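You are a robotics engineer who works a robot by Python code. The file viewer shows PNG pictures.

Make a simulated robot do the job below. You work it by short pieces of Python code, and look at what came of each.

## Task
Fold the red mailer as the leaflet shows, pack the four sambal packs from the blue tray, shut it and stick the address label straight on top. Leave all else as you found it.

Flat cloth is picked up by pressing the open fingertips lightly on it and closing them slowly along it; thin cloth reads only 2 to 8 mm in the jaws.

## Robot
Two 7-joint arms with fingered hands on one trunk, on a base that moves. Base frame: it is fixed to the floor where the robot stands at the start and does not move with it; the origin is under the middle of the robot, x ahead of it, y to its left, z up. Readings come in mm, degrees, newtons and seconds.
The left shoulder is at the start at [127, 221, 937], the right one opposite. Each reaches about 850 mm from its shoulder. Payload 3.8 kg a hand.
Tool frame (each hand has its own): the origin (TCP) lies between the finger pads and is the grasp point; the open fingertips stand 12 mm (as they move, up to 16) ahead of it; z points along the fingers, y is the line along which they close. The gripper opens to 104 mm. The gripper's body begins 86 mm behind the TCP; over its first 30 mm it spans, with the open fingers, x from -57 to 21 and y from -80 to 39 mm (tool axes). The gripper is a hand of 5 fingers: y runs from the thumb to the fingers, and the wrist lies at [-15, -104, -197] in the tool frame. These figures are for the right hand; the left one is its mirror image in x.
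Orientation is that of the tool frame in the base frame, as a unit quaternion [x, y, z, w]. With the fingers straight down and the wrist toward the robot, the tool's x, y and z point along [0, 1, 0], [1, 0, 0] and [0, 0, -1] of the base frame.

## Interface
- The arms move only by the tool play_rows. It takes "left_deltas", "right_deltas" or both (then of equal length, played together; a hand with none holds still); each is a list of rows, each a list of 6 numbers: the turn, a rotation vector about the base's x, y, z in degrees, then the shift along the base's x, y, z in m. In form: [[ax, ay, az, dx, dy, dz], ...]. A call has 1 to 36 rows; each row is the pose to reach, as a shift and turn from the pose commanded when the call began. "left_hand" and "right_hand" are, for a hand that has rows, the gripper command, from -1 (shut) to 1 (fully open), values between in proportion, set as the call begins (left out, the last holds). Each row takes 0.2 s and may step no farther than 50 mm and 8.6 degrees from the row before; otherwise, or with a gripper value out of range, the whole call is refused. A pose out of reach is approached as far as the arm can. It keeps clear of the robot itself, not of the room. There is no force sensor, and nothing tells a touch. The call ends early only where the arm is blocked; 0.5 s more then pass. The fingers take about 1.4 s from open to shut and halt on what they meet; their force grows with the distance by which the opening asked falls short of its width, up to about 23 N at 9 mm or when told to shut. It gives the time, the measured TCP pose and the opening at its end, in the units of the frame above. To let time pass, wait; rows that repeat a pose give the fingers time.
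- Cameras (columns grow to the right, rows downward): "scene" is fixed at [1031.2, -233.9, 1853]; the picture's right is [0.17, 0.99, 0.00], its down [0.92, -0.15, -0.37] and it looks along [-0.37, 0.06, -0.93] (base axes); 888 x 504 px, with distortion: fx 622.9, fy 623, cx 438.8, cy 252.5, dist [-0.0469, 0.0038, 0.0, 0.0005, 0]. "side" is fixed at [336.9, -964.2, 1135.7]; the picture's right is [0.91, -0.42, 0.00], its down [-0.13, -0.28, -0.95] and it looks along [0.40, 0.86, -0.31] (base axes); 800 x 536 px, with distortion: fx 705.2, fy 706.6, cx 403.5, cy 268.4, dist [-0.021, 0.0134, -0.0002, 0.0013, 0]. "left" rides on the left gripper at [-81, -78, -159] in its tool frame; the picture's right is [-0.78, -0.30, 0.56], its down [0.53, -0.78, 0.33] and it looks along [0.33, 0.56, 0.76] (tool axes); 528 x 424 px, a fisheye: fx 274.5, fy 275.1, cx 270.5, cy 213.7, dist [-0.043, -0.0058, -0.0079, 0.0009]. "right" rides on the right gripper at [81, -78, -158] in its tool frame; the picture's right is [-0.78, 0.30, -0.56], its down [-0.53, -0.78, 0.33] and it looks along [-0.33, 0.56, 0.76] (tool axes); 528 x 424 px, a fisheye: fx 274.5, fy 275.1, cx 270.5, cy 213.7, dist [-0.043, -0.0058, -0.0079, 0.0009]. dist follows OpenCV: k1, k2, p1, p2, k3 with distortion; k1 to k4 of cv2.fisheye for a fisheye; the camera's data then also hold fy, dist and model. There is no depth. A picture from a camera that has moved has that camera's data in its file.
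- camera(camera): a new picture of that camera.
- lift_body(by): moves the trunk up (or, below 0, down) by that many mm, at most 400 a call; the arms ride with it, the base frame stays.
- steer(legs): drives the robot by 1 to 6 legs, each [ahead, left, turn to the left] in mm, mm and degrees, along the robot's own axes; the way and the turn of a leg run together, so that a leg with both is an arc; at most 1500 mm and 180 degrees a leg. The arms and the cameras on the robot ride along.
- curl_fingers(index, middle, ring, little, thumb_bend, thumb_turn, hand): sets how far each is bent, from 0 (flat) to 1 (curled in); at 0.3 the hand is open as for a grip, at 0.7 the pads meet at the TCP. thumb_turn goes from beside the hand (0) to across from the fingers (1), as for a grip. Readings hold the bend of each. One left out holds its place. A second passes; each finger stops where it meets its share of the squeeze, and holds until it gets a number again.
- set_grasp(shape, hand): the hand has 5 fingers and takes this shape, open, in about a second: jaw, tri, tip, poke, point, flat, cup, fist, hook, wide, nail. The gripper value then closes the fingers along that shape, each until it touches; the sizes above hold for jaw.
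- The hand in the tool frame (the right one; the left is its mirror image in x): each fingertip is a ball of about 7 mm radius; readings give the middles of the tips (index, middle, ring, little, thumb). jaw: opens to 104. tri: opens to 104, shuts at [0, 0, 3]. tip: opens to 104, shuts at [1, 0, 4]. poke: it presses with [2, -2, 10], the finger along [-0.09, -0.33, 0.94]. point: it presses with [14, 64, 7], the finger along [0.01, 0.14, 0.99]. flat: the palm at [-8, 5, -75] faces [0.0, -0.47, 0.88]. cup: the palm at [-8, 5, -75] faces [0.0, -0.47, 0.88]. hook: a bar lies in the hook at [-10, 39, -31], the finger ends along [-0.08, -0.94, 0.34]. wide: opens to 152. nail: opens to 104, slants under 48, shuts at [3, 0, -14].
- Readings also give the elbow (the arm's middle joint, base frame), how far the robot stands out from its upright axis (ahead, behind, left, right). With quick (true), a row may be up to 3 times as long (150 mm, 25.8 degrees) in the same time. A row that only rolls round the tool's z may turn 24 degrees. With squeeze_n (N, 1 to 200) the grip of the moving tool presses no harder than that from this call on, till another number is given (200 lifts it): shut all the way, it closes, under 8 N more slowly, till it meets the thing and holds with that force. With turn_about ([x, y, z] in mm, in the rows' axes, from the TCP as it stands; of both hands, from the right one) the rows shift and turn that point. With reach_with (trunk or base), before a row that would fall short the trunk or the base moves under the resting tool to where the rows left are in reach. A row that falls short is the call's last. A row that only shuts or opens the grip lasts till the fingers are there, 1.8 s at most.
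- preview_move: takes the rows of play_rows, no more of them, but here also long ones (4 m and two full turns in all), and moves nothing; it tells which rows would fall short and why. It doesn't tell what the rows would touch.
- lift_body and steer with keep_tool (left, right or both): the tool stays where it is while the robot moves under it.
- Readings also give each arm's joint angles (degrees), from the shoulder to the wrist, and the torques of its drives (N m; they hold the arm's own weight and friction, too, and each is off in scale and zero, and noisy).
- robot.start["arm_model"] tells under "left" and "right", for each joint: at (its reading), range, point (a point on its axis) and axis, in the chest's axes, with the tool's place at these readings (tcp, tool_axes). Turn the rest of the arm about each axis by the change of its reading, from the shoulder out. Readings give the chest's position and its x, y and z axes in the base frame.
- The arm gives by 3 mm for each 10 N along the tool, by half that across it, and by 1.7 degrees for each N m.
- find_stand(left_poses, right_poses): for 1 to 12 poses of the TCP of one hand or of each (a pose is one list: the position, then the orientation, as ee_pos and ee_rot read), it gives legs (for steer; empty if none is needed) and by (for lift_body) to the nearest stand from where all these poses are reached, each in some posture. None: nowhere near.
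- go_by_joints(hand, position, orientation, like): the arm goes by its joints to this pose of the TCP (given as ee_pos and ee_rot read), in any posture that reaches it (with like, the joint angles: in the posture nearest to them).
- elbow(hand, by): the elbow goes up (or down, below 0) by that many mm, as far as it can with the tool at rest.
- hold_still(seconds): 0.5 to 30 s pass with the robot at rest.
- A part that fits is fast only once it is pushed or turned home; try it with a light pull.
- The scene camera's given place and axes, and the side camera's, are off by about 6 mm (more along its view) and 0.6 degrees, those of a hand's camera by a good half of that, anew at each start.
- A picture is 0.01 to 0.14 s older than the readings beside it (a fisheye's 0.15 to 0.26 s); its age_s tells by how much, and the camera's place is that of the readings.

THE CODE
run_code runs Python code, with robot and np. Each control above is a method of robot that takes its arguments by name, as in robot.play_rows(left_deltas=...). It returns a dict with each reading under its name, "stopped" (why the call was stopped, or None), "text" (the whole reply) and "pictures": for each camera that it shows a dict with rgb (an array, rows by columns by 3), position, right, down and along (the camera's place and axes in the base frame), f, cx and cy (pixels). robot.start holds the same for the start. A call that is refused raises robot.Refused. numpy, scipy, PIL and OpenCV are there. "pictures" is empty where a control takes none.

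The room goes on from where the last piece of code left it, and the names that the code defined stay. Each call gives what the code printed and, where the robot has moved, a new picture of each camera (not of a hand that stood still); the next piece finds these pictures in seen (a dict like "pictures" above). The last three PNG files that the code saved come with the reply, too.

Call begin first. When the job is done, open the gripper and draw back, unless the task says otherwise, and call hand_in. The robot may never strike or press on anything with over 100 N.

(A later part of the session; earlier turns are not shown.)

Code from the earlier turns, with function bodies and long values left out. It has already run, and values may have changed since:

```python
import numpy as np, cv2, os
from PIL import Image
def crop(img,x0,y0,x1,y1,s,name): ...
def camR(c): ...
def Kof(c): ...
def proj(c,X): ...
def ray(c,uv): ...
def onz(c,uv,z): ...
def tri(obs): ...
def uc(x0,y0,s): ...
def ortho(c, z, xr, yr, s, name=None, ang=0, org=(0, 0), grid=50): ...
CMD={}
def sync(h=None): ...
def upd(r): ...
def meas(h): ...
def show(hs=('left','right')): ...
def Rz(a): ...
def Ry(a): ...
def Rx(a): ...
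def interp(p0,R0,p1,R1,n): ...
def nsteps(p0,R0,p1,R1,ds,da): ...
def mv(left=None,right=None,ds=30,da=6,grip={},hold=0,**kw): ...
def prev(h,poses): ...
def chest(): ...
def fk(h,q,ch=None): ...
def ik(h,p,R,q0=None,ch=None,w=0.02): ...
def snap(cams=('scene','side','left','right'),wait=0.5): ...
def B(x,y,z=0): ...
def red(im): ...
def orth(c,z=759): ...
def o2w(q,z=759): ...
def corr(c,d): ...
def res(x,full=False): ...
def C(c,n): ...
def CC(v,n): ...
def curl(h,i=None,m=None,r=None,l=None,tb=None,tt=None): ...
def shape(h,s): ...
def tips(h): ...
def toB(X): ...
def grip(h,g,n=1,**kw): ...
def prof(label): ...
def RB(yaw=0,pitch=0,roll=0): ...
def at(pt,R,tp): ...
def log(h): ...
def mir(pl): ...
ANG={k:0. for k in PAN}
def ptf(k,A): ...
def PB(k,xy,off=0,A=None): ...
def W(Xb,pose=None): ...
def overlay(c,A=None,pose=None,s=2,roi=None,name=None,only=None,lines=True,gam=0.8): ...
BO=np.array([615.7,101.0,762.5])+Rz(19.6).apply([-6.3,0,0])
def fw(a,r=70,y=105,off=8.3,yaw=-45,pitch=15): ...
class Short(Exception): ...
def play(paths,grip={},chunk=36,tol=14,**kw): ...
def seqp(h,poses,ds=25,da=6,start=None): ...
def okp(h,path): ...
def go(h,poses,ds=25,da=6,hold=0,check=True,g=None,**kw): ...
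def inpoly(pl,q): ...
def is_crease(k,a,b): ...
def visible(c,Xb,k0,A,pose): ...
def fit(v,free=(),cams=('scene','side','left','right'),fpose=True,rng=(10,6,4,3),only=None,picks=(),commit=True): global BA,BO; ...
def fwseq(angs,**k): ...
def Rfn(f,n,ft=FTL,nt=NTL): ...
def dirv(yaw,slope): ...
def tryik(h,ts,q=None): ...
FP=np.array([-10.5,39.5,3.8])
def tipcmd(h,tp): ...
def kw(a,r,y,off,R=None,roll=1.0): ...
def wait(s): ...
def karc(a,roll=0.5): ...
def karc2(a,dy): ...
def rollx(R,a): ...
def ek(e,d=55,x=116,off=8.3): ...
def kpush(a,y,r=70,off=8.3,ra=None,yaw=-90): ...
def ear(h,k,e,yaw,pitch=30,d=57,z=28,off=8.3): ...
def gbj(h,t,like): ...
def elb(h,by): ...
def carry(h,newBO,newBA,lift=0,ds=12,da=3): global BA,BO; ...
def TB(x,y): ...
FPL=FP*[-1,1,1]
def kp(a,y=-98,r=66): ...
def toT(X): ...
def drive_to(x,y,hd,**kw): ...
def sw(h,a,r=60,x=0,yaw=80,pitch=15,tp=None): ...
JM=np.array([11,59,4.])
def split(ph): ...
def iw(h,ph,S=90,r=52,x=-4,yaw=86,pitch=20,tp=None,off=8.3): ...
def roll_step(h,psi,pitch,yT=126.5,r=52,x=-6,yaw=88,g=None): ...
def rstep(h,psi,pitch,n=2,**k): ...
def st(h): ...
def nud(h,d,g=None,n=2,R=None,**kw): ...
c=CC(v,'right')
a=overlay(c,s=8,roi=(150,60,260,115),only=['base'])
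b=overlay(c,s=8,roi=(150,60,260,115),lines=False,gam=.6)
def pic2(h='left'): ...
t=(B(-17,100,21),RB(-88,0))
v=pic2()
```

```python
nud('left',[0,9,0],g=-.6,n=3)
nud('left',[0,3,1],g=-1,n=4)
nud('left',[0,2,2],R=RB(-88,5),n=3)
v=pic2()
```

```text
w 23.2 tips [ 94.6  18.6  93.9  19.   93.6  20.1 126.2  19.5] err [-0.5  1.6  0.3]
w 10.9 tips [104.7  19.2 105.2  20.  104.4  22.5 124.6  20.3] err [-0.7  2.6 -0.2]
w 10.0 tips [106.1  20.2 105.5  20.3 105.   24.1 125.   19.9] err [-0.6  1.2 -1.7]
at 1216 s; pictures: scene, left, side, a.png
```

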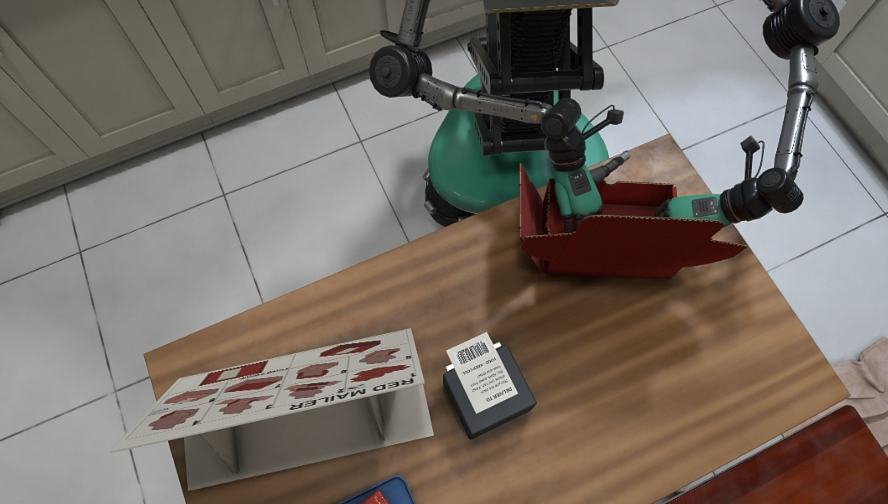

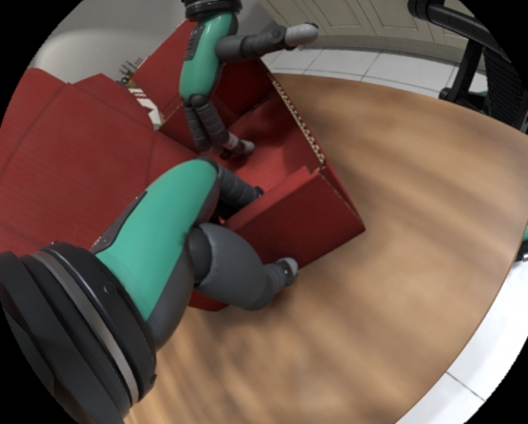

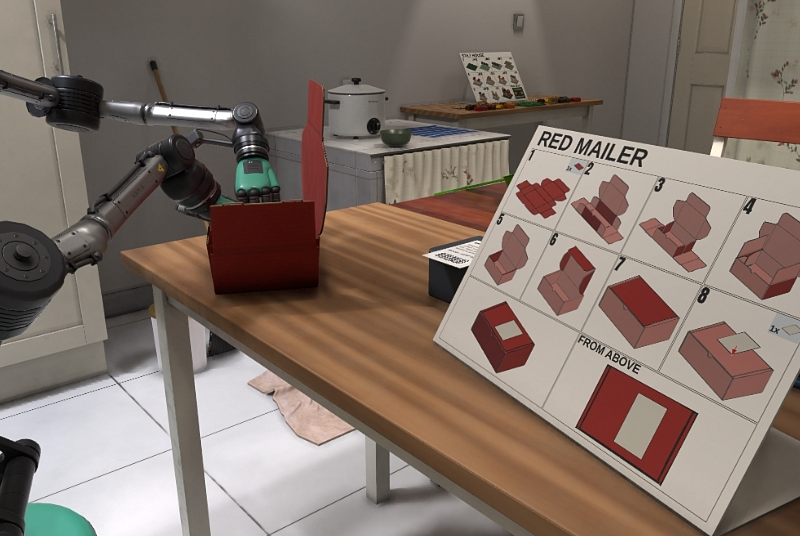

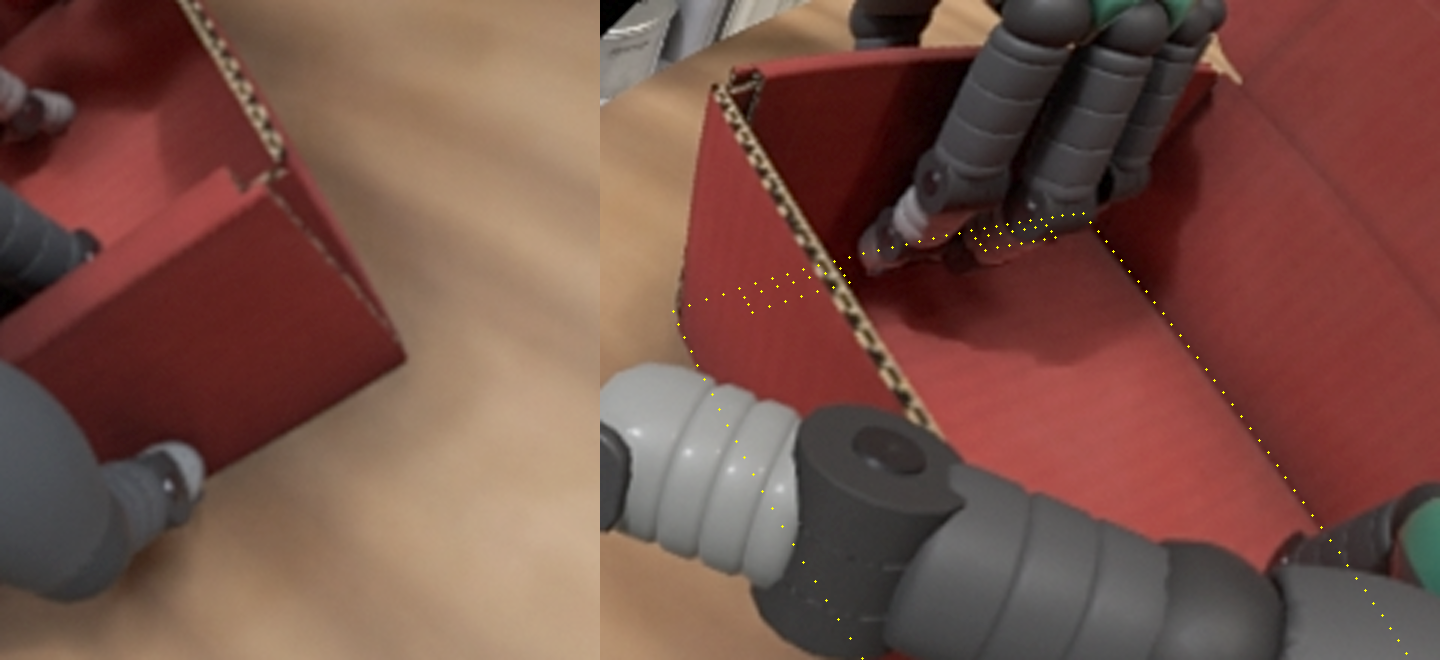

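```python
nud('left',[0,1,-7],R=RB(-88,-4),n=4); wait(20); st('left')
nud('left',[0,0,4],R=RB(-88,0),n=2)
nud('left',[0,0,0],g=-.2,n=4)
go('left',[(B(-17,112,110),RB(-88,0))],ds=15)
v=pic2(); fit(v,['SL','IL','K','F'],rng=(6,4,3))
c=CC(v,'right'); overlay(c,s=8,roi=(150,60,260,115),only=['base'],gam=.6,name='b.png')
```

```text
w 10.4 tips [105.7  20.4 105.   19.7 104.8  22.7 123.8  21.7] err [ 0.7 -1.2  5.6]
w 10.1 tips [105.6  19.1 104.6  19.7 104.3  22.  123.4  21.7] err [ 0.6 -1.6  5.6]
w 9.8 tips [106.1  20.2 105.   20.8 104.8  23.1 124.   21.6] err [ 0.5 -0.9  2.1]
w 41.0 tips [ 84.8  18.1  86.3  17.6  87.   20.6 142.7  18.6] err [ 0.1 -1.1  0.6]
fit: d [-0.1  0.1] BO [601.7 155.4] BA -12.6 {'SL': 93.6, 'IL': 86.8, 'K': 85.5, 'F': 87.8} {'SL': 23, 'IL': 34, 'K': 0, 'F': 86} med 0.54
at 1242 s; pictures: scene, left, side, a.png, b.png
```

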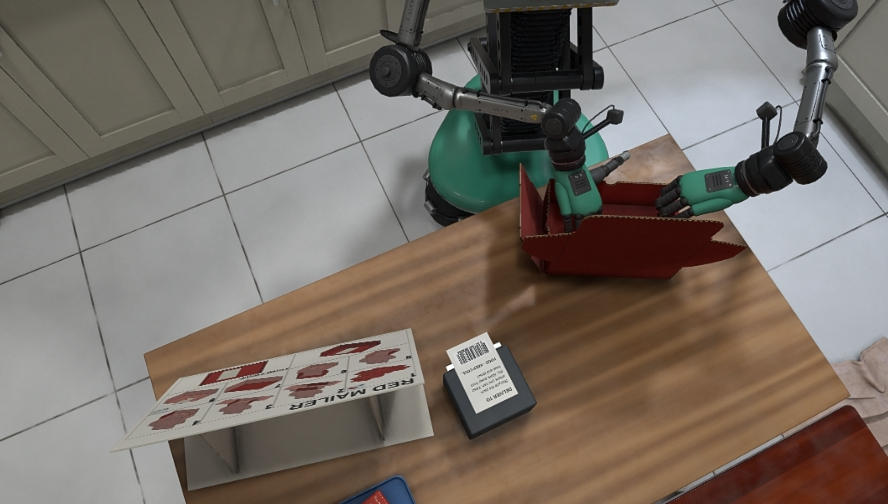

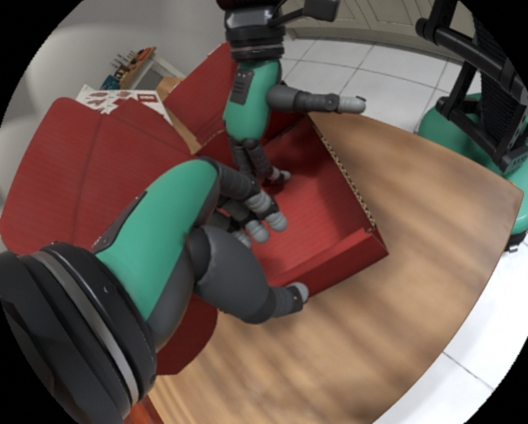

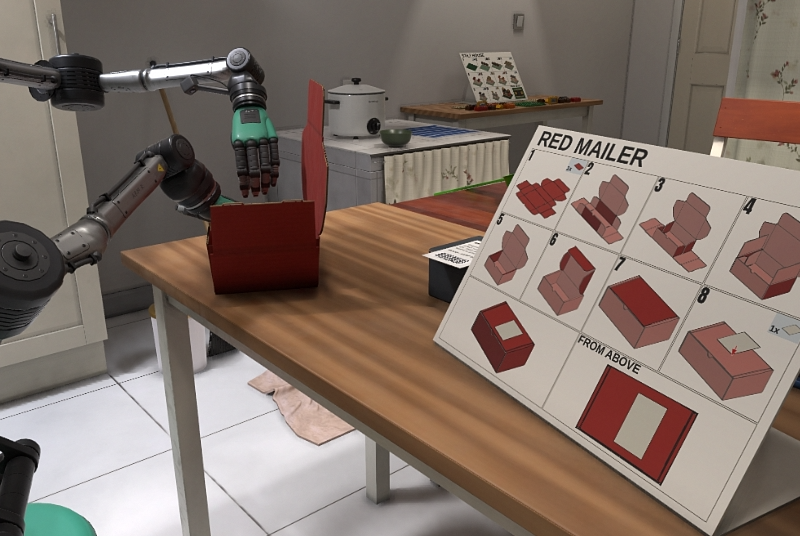

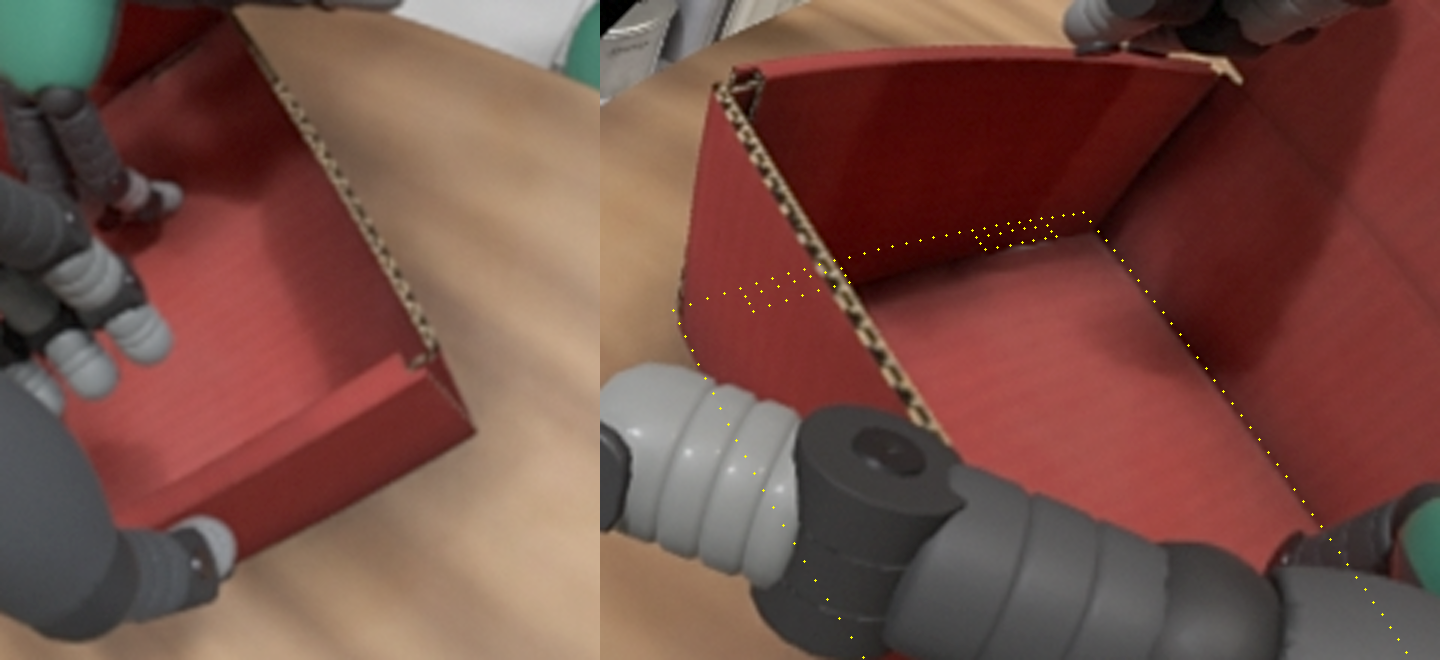

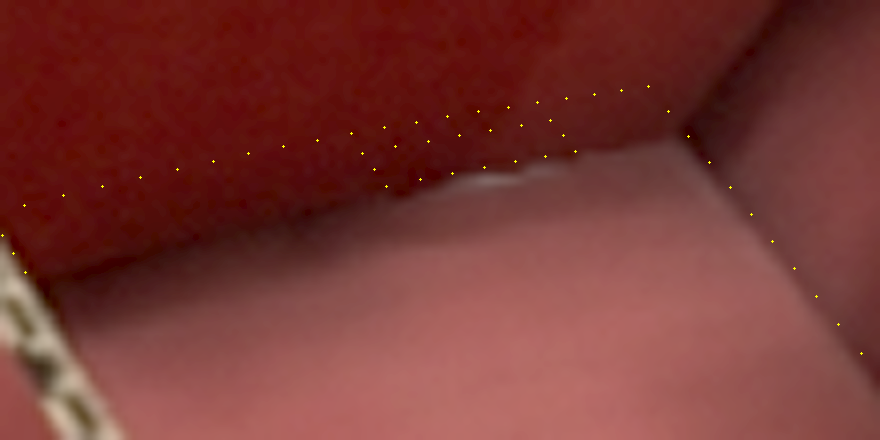

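```python
ANG['SL'],ANG['sL'],ANG['IL']=90,90,90
go('left',[(B(-30,190,140),RB(-60,5))])
curl('left',.45,.45,.45,.45,0,0)
go('right',[at(B(2,-48,25),RB(26,0),FP),at(B(-5,-40,130),RB(20,3),FP),at(B(-10,-70,195),RB(22,12),FP),at(B(-10,-240,200),RB(55,15),FP)])
shape('right','jaw'); curl('left',.45,.45,.45,.45,0,0)
go('left',[at(B(-10,100,140),RB(-35,3),FPL),at(B(0,48,125),RB(-26,0),FPL),at(B(2,48,22),RB(-26,0),FPL)]); go('left',[at(B(2,48,-5),RB(-26,0),FPL)],ds=7,hold=1); log('left')
v=snap(); fit(v,['SR','IR','K','F'],rng=(10,6,4,3)); show()
tryik('right',[iw('right',0,S=58,pitch=30,yaw=76),iw('right',0,pitch=30),iw('right',90,pitch=20),iw('right',120,pitch=10),(B(-14,-115,22),RB(88,0))])
```

```text
cmd [-38.1  55.9  -1.2] err [ 0.3  0.1 13.3] tipz [  9.    9.5  13.4  26.4 100.3] ft [  -6.1   38.6    4.4    9.8   38.4    3.9 -107.4  -46.5  -90. ] tq [ 2.3  1.6  1.2 -0.8  0.1 -1.  -0.1]
fit: d [-0.1  0.4] BO [601.7 155.8] BA -12.6 {'SR': 66.8, 'IR': 3.0, 'K': 85.5, 'F': 89.1} {'SR': 76, 'IR': 108, 'K': 0, 'F': 87} med 0.46
left p [577.3 216.8 772.6] err [ 0.6 -1.4 11.3] rerr [-1.  -1.6 -0.5] w 150.1 q [ 71.  52. -79. 109.  50. -49.  30.] elb [ 322.  569. 1014.]
right p [502.8 -95.2 957. ] err [-0.9  0.1  1.1] rerr [ 0.2 -0.   0. ] w 97.2 q [ 26.  63.  -3. 124.  86. -65. -13.] elb [ 127. -329.  989.]
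[ 19.  43.  -3. 103. 101. -68. -61.] e0.0 elb [-370. -518.  136.] wr [ -59. -434.  204.] d435
[ 34.  36. -14.  97.  99. -74. -59.] e0.0 elb [-313. -479.  136.] wr [ -17. -369.  229.] d456
[ 40.  30. -25.  96.  84. -72. -51.] e0.0 elb [-288. -446.  134.] wr [ -15. -283.  223.] d460
[ 45.  30. -31.  95.  77. -76. -46.] e0.0 elb [-274. -441.  144.] wr [ -14. -259.  231.] d463
[ 50.  27. -38.  89.  70. -79. -45.] e0.0 elb [-255. -420.  151.] wr [  -3. -220.  219.] d484
at 1257 s; pictures: scene, right, left, side
```

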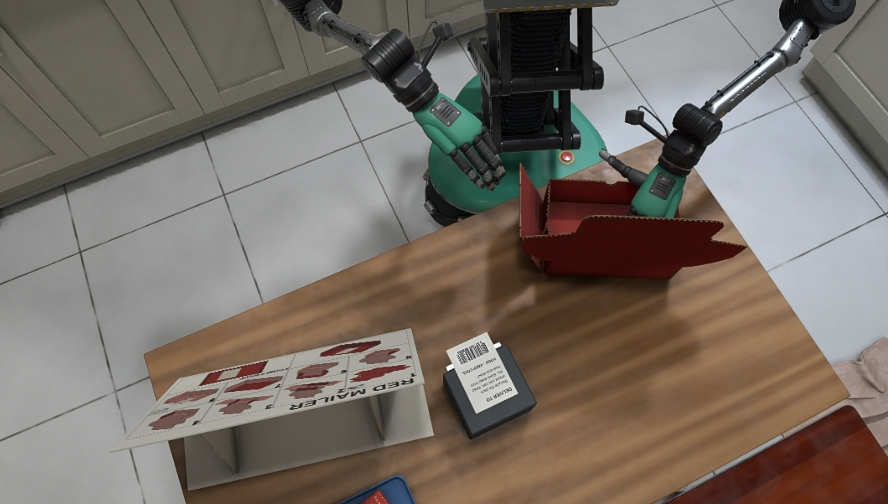

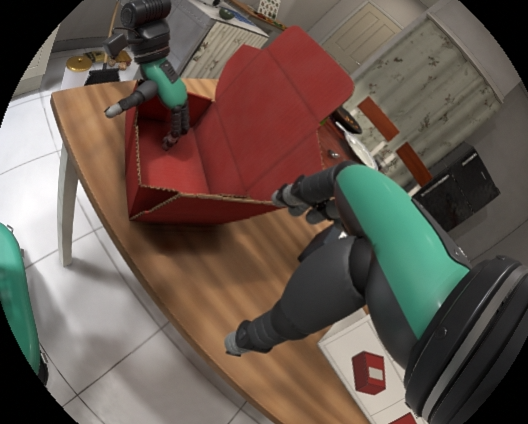

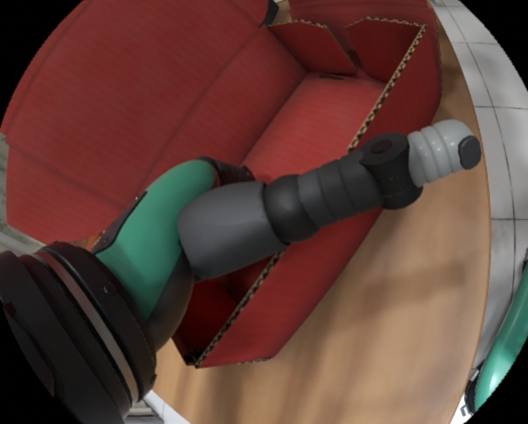

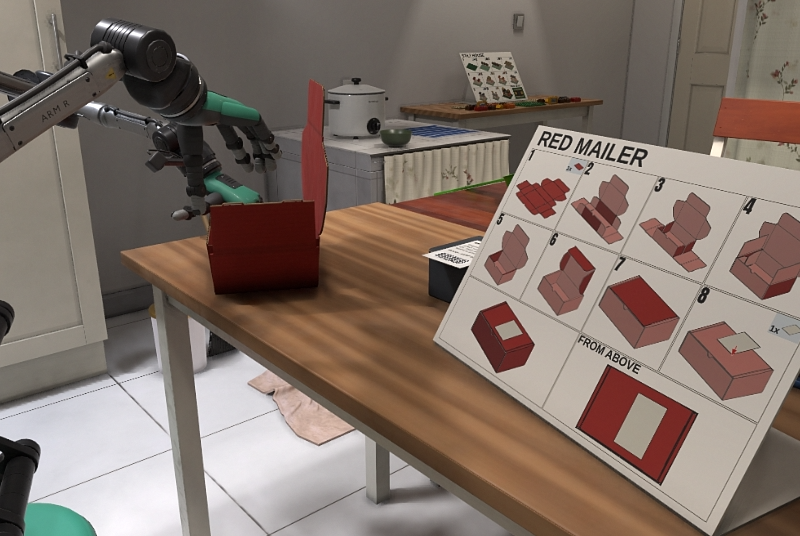

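```python
def split(ph): s=min(90,ph*0.8); return s,ph-s
h='right'
go(h,[at(B(-10,-240,140),RB(72,30),JM*[-1,1,1]),iw(h,0,S=58,yaw=76,pitch=30,x=-8,r=58)],ds=15)
go(h,[iw(h,0,S=70,yaw=78,pitch=30,x=-6,r=58),iw(h,4,S=80,yaw=82,pitch=30,r=58),iw(h,15,S=88,yaw=84,pitch=30,r=58)]+[iw(h,ph,pitch=30-ph/9,r=58) for ph in (25,35,45,55,65,75,85,95,105,115)],ds=7,hold=1); st(h)
v=snap(); ANG['SR']=91; ANG['sR'],ANG['IR']=90,20; fit(v,['SR','IR','K','F'],rng=(16,10,6,4,3))
v=pic2(h)
```

```text
w 95.8 tips [ -54.3   61.3  -55.    61.2  -57.    64.7 -166.9   26.8] err [2.5 0.8 0. ]
fit: d [ 0.4 -0.5] BO [602.  155.2] BA -12.4 {'SR': 91.7, 'IR': 20.1, 'K': 85.7, 'F': 88.2} {'SR': 55, 'IR': 71, 'K': 0, 'F': 119} med 0.56
at 1274 s; pictures: scene, right, side, a.png
```

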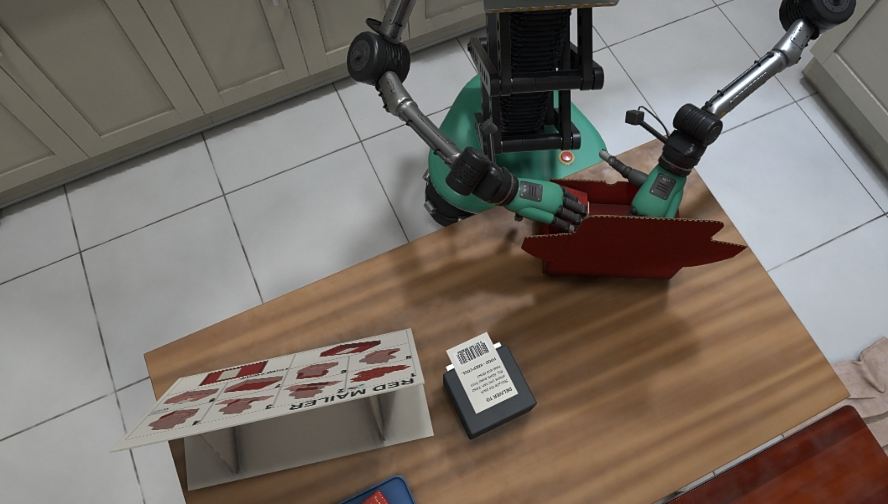

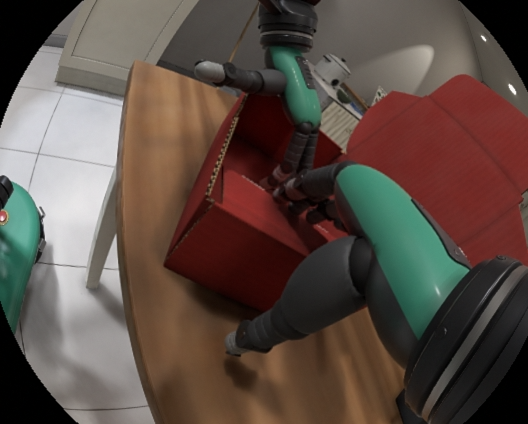

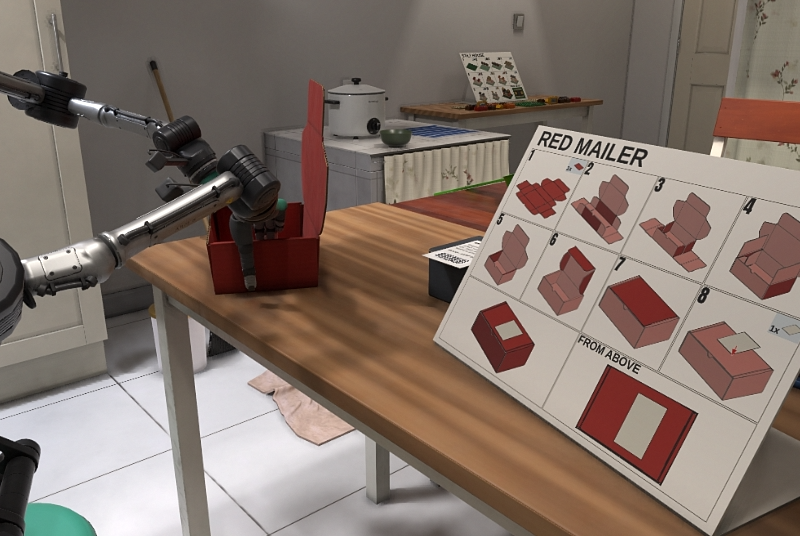

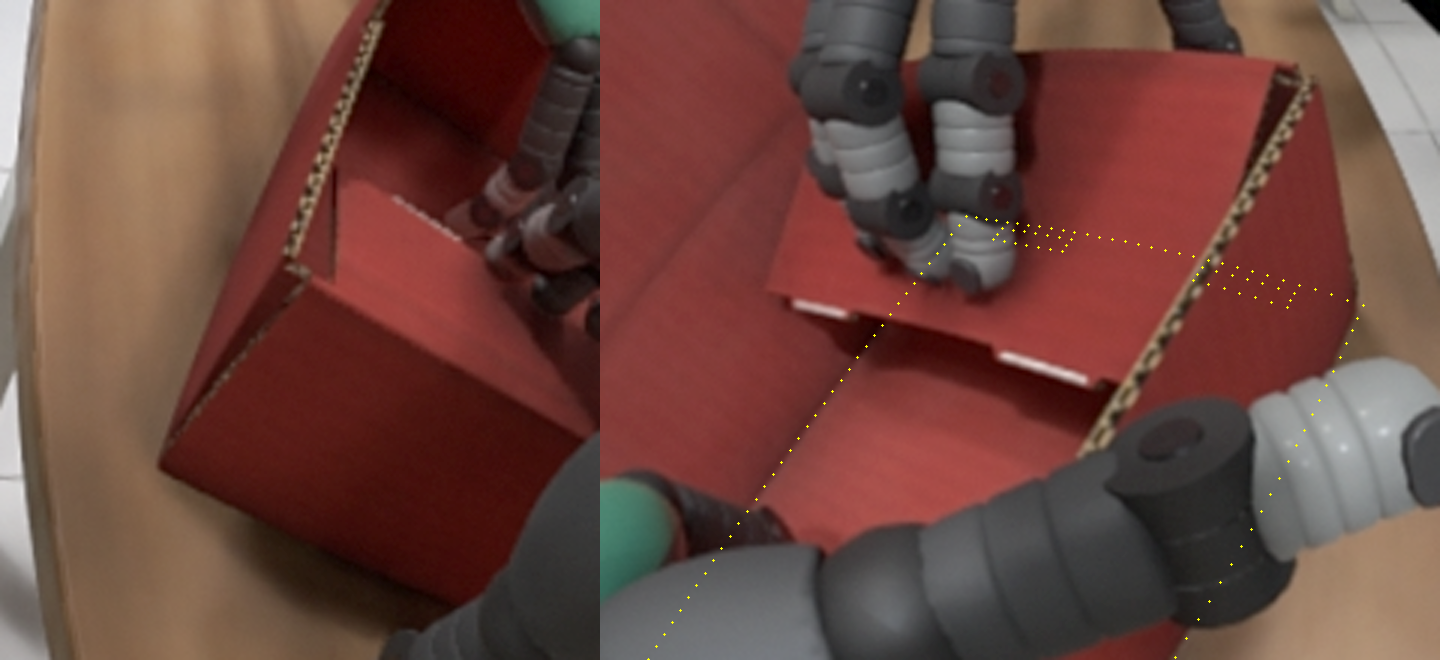

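```python
for g in (.75,.5,.3): rstep(h,25,16,g=g,r=58)
for psi,pt in ((28,15),(38,10),(48,6),(58,3)): rstep(h,psi,pt,r=58)
for psi,pt in ((66,2),(73,2)): rstep(h,psi,pt,r=53,yT=125)
v=pic2(h)
```

```text
25 g0.75 w 92.2 tips [ -56.1   58.5  -54.1   58.7  -59.6   62.5 -154.4   30.8] err [ 1.6 -0.1 -1.1]
25 g0.50 w 88.0 tips [ -50.5   61.4  -49.7   62.7  -56.6   64.7 -140.6   35.6] err [0.8 0.5 0.3]
25 g0.30 w 76.2 tips [ -49.2   62.2  -48.    61.9  -54.    64.6 -133.1   37.4] err [ 1.   0.6 -0.1]
28 g0.11 w 61.1 tips [ -53.    58.7  -51.9   58.7  -58.8   61.3 -127.2   39.5] err [ 2.1 -0.7  0.3]
38 g-0.00 w 53.7 tips [ -59.1   49.   -58.9   49.3  -63.3   52.6 -125.3   38.4] err [ 1.1 -0.5  0.7]
48 g-0.13 w 43.3 tips [ -70.6   42.4  -70.2   42.   -72.3   46.5 -125.9   37.5] err [ 2.7 -3.5  2.7]
58 g-0.27 w 34.8 tips [ -77.    34.1  -75.    33.4  -77.2   38.5 -124.7   32.4] err [ 1.6 -1.3  1. ]
66 g-0.47 w 27.7 tips [ -87.3   31.9  -84.9   33.1  -85.3   34.7 -120.9   32.2] err [ 1.1 -2.3 -1.1]
73 g-0.58 w 24.3 tips [ -86.7   31.1  -86.9   31.8  -87.    35.4 -121.4   32.2] err [1.2 0.1 2. ]
at 1286 s; pictures: scene, right, side, a.png
```

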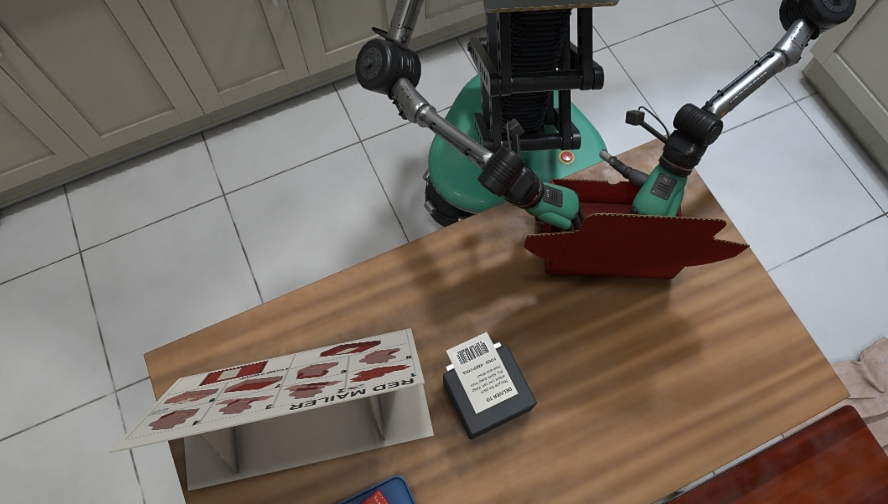

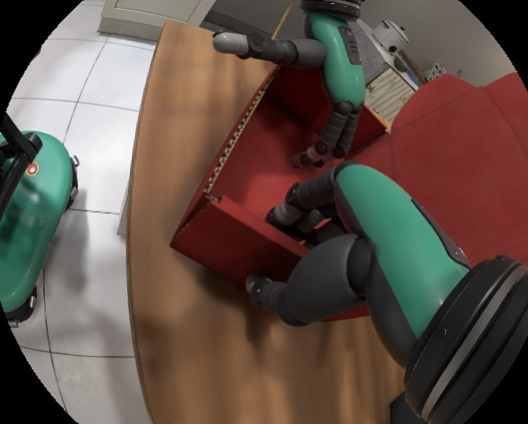

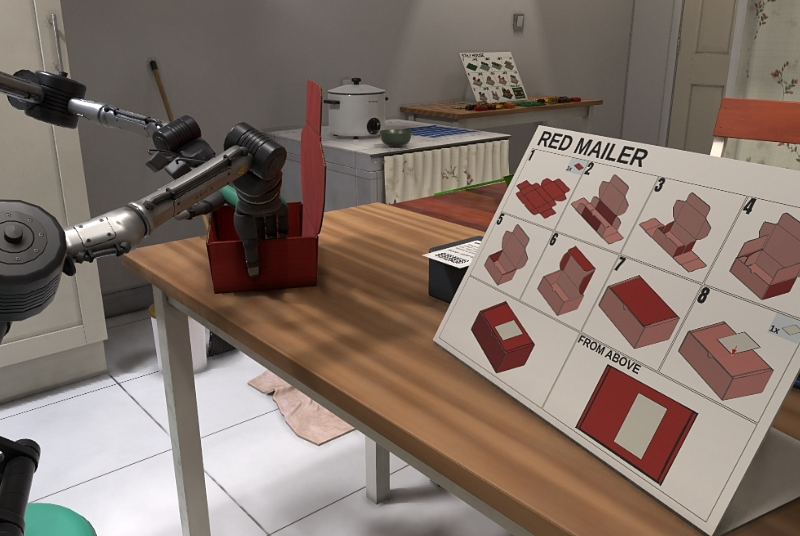

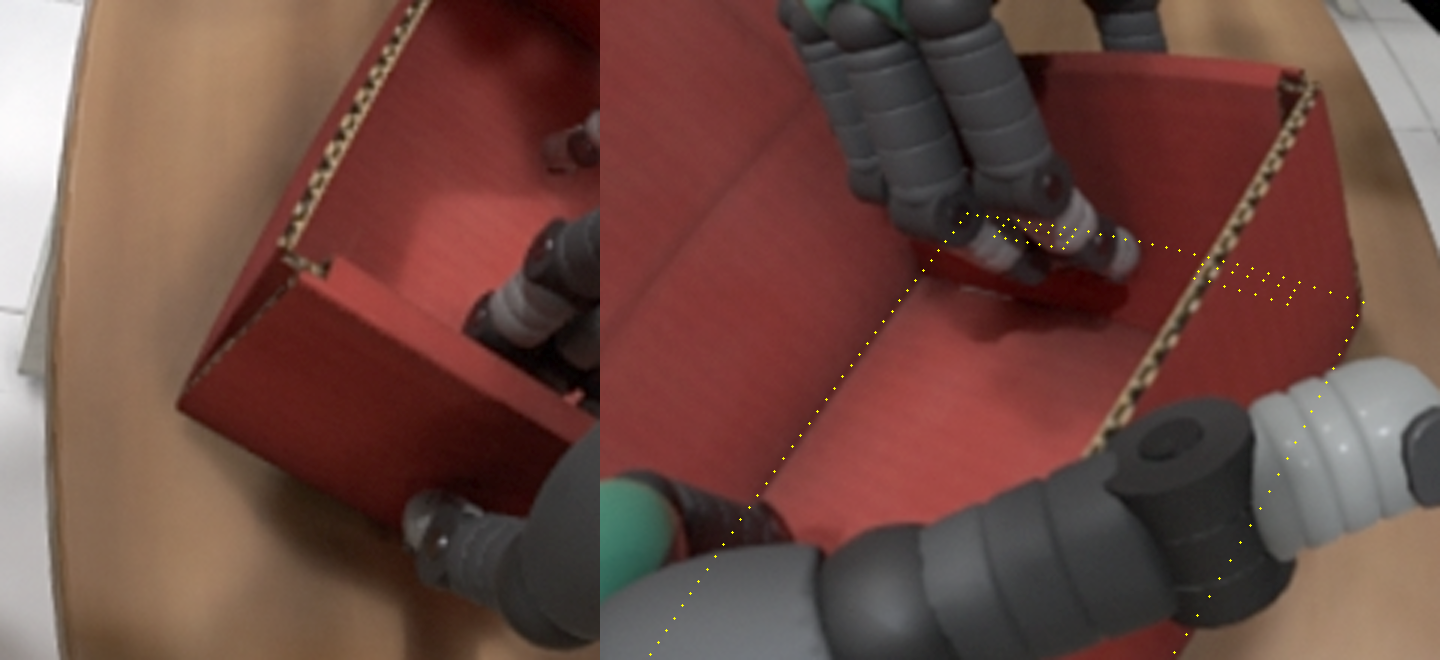

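```python
nud(h,[0,-3,5],g=-.8); nud(h,[0,-2,3],g=-1,n=3); nud(h,[0,-1,0],R=RB(88,10),n=3)
v=pic2(h)
```

```text
w 17.8 tips [ -91.3   33.1  -90.9   35.1  -91.1   37.3 -121.4   32.9] err [ 1.5  0.6 -0.9]
w 15.8 tips [ -93.8   34.3  -92.8   36.8  -93.7   38.6 -120.2   35.7] err [ 1.2  1.8 -2. ]
w 13.2 tips [-101.6   38.9 -100.    39.9 -100.    42.4 -121.4   36.1] err [ 2.6 -1.5 -1.4]
at 1291 s; pictures: scene, right, side, a.png
```

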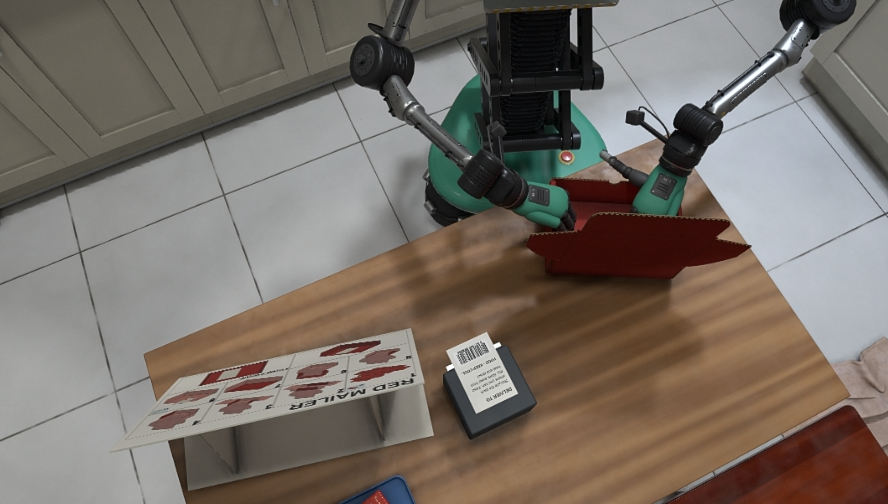

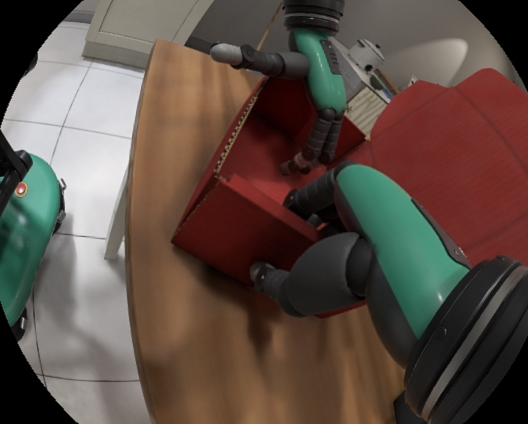

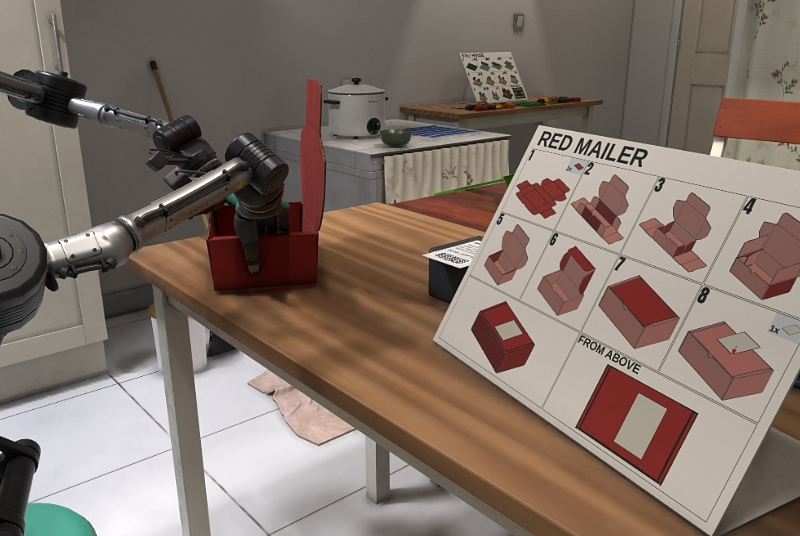

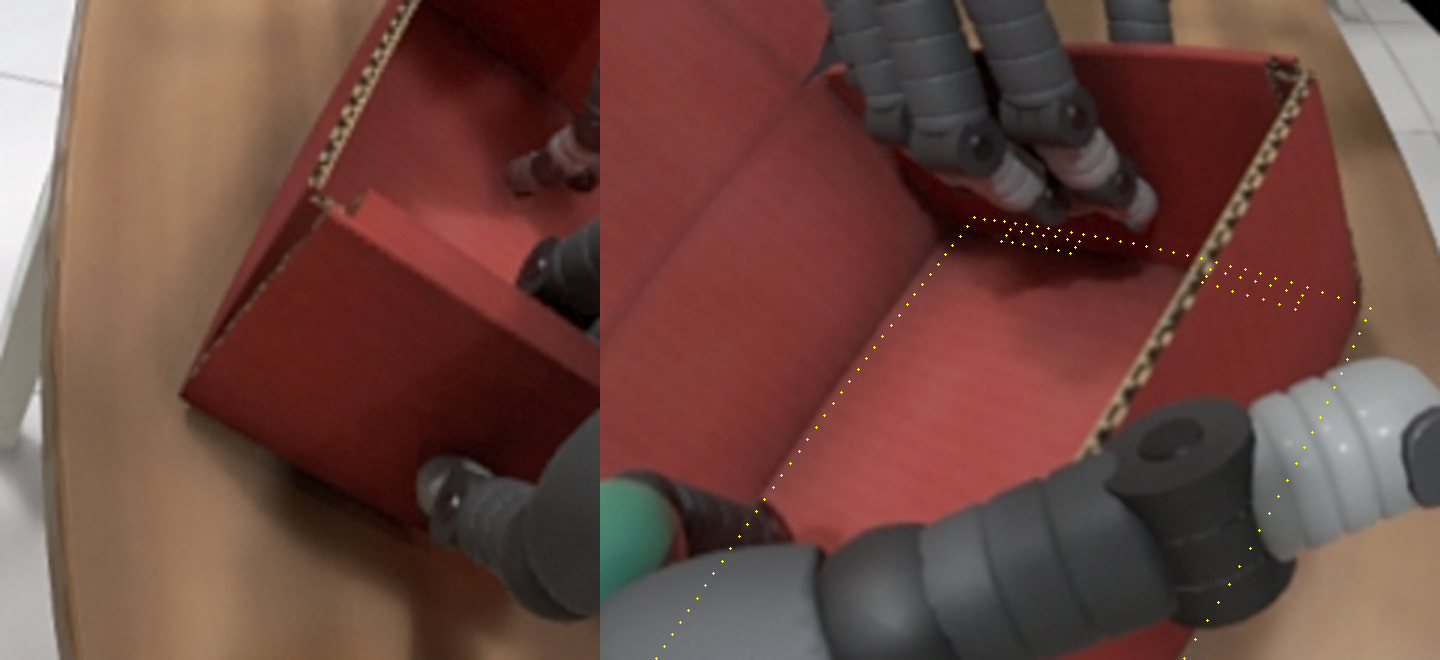

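```python
nud(h,[0,0,-6],R=RB(88,4))
t=(B(-17,-101,34),RB(88,2)); play({h:interp(*CMD[h],*t,4)+[t]},{h:-0.3}); st(h)
t=(B(-15,-100,21),RB(88,0)); play({h:interp(*CMD[h],*t,4)+[t]},{h:-0.25}); st(h)
nud(h,[0,-8,0],g=-.6,n=3)
nud(h,[0,-3,1],g=-1,n=4)
nud(h,[0,-1,1],R=RB(88,5),n=3)
nud(h,[0,-1,-6],R=RB(88,-4),n=4); wait(20); st(h)
nud(h,[0,0,4],R=RB(88,0),n=2)
nud(h,[0,0,0],g=-.2,n=4)
go(h,[(B(-15,-110,110),RB(88,0))],ds=15)
ANG['SR'],ANG['sR'],ANG['IR']=90,90,90
v=snap(); fit(v,['K','F','lid'],rng=(8,6,4,3)); v=pic2(h)
c=CC(v,'left'); overlay(c,s=8,roi=(291,55,401,110),only=['base'],gam=.6,name='b.png')
```

```text
w 9.2 tips [-102.7   32.3 -102.1   34.4 -100.5   38.4 -121.    33.1] err [ 2.5 -0.9  0.9]
w 37.9 tips [ -77.4   31.8  -78.    33.1  -77.1   37.3 -130.8   32. ] err [ 1.8 -1.5  1.6]
w 38.6 tips [ -73.5   16.6  -72.5   16.7  -73.2   20.9 -127.8   17.9] err [ 0.6  0.7 -0.5]
w 21.1 tips [ -95.1   16.9  -93.4   17.7  -93.7   20.6 -121.6   17.9] err [ 0.6 -0.7 -0.7]
w 1.9 tips [-104.1   19.  -103.2   20.  -103.1   23.  -121.6   20.5] err [1.4 2.8 0.6]
w 1.8 tips [-106.2   19.1 -105.6   18.7 -105.    22.3 -123.8   19.3] err [-0.1  1.5 -0.6]
w 2.0 tips [-105.    16.3 -104.6   17.2 -104.3   19.9 -122.5   19. ] err [0.7 4.1 3.2]
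w 1.5 tips [-105.8   18.2 -105.1   18.  -104.2   22.2 -124.4   20.2] err [0.  4.  4.9]
w 1.5 tips [-107.6   18.6 -106.6   17.8 -105.4   21.8 -126.4   19.4] err [0.4 2.  1.1]
w 42.0 tips [ -86.2   17.3  -86.1   16.9  -87.4   20.9 -143.2   17.3] err [ 0.7 -1.1 -0.2]
fit: d [-1.1  0.1] BO [600.9 155.5] BA -12.6 {'K': 86.4, 'F': 88.7, 'lid': -1.1} {'K': 0, 'F': 102, 'lid': 0} med 0.60
at 1327 s; pictures: scene, right, side, a.png, b.png
```

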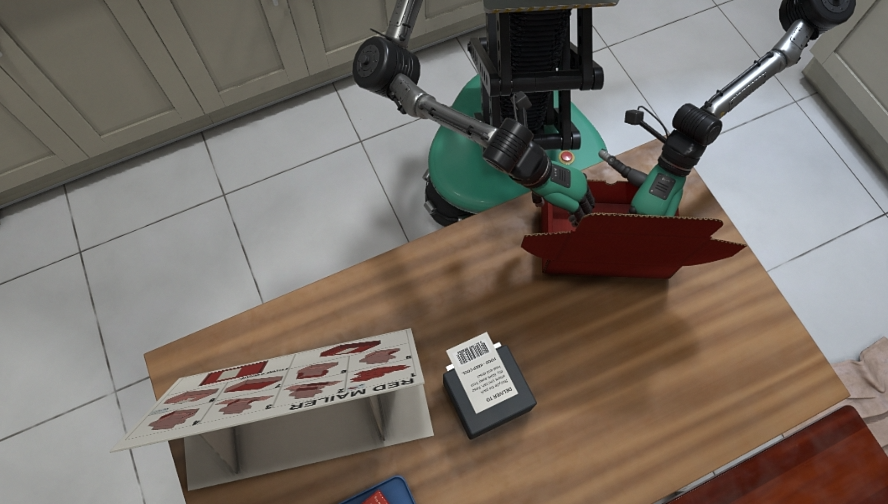

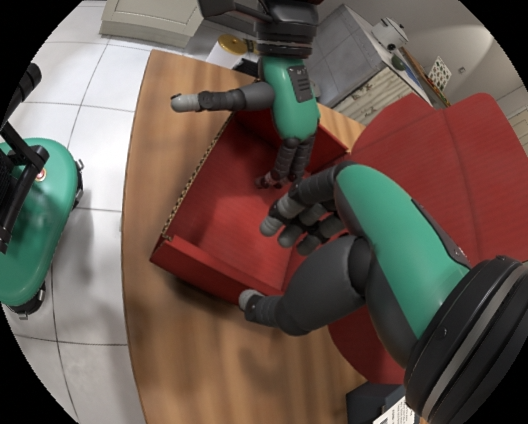

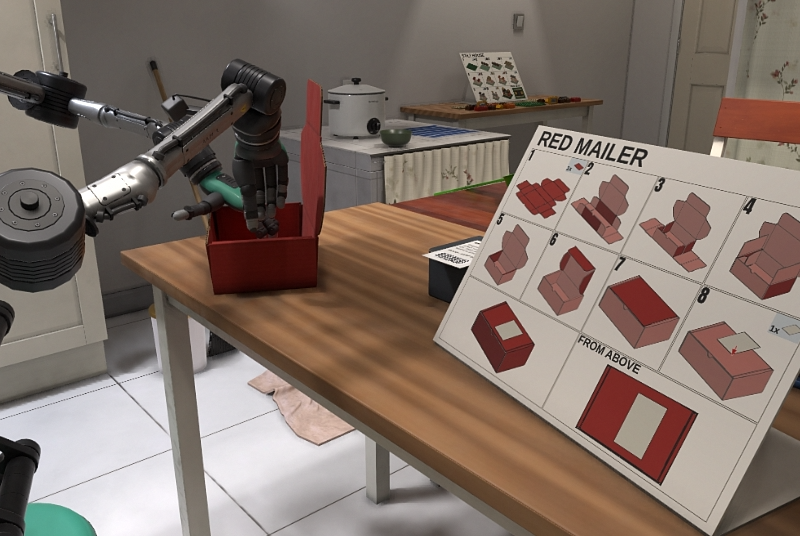

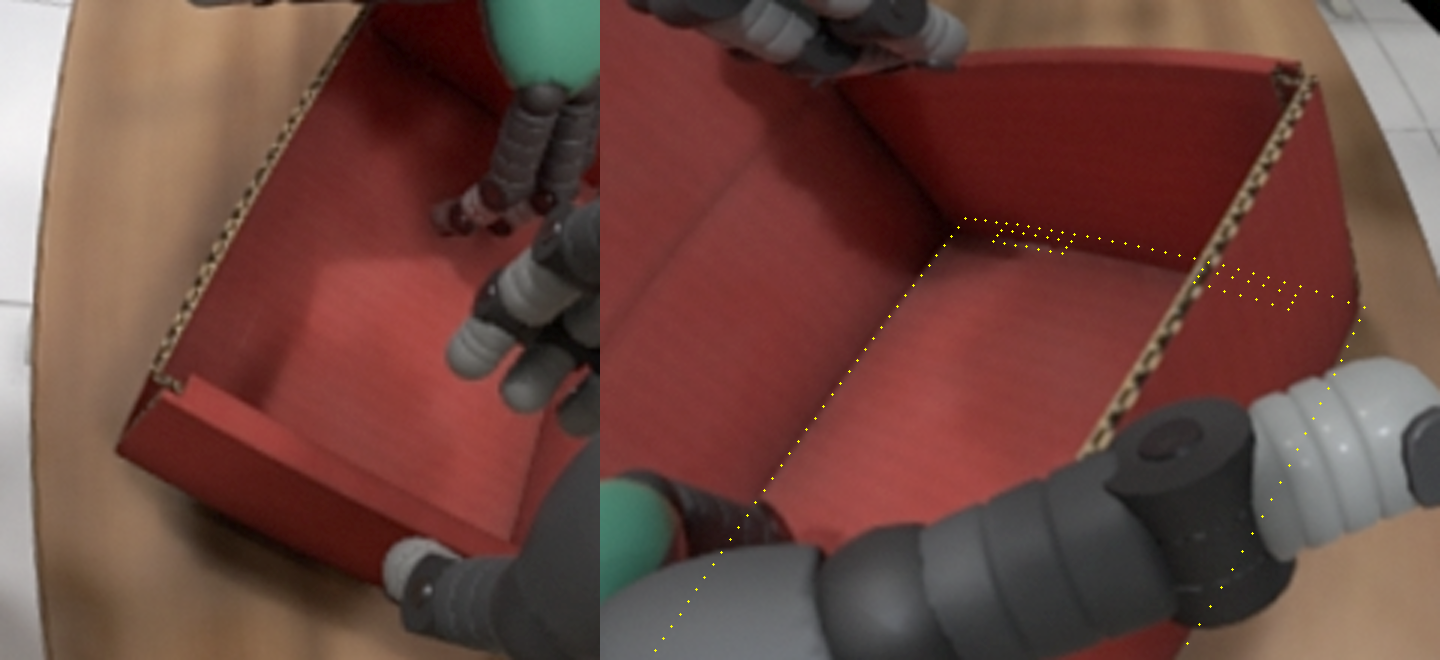

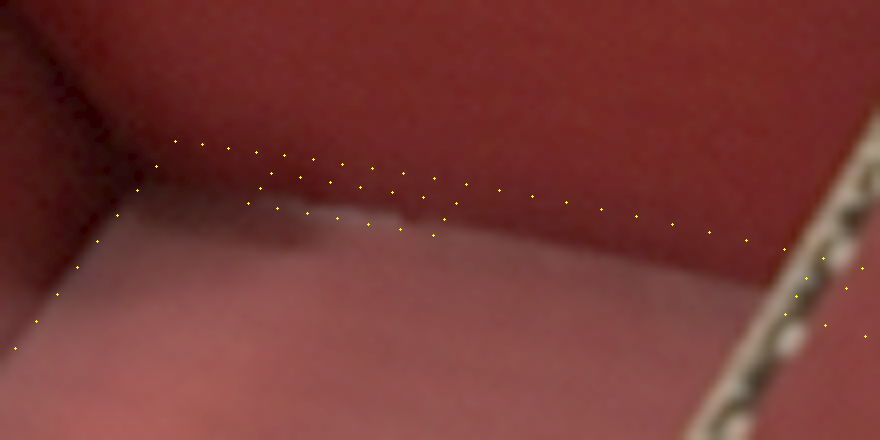

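```python
go('left',[at(B(2,48,30),RB(-26,0),FPL),at(B(-5,60,130),RB(-26,3),FPL),at(B(-60,230,150),RB(-45,10),FPL)])
shape('left','jaw')
def wallview(c,sg,s=6):
    # rectified view of the floor next to a side wall
    xs=np.arange(-80,80,1/s); ys=np.arange(122,88,-1/s); Y,X=np.meshgrid(ys,xs,indexing='ij')
    uv=proj(c,W(np.c_[X.ravel(),sg*Y.ravel(),np.zeros(X.size)])).reshape(X.shape+(2,)).astype(np.float32)
    im=cv2.remap(c['rgb'],uv[...,0],uv[...,1],cv2.INTER_CUBIC); im=(255*np.clip(im/160.,0,1)**.8).astype(np.uint8)
    for y in (100,105,110,115): cv2.line(im,(0,int((122-y)*s)),(25,int((122-y)*s)),(255,255,0),1); cv2.line(im,(470,int((122-y)*s)),(490,int((122-y)*s)),(255,255,0),1); cv2.putText(im,str(y),(28,int((122-y)*s)+4),0,.4,(255,255,0),1)
    return im
go('right',[(B(-10,-80,110),RB(60,0)),(B(25,-85,100),RB(25,5))]); grip('right',-1,n=3)
v=snap(); fit(v,['K','F','lid'],rng=(6,4,3)); c=CC(v,'right'); print(toB(c['position']))
Image.fromarray(np.vstack([wallview(c,1),wallview(c,-1)])).save('a.png')
```

```text
fit: d [ 0.3 -1.1] BO [601.  154.4] BA -11.9 {'K': 85.7, 'F': 88.6, 'lid': -0.6} {'K': 0, 'F': 136, 'lid': 0} med 0.53
[-87.1 -47.8 247. ]
at 1337 s; pictures: scene, right, left, side, a.png
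```

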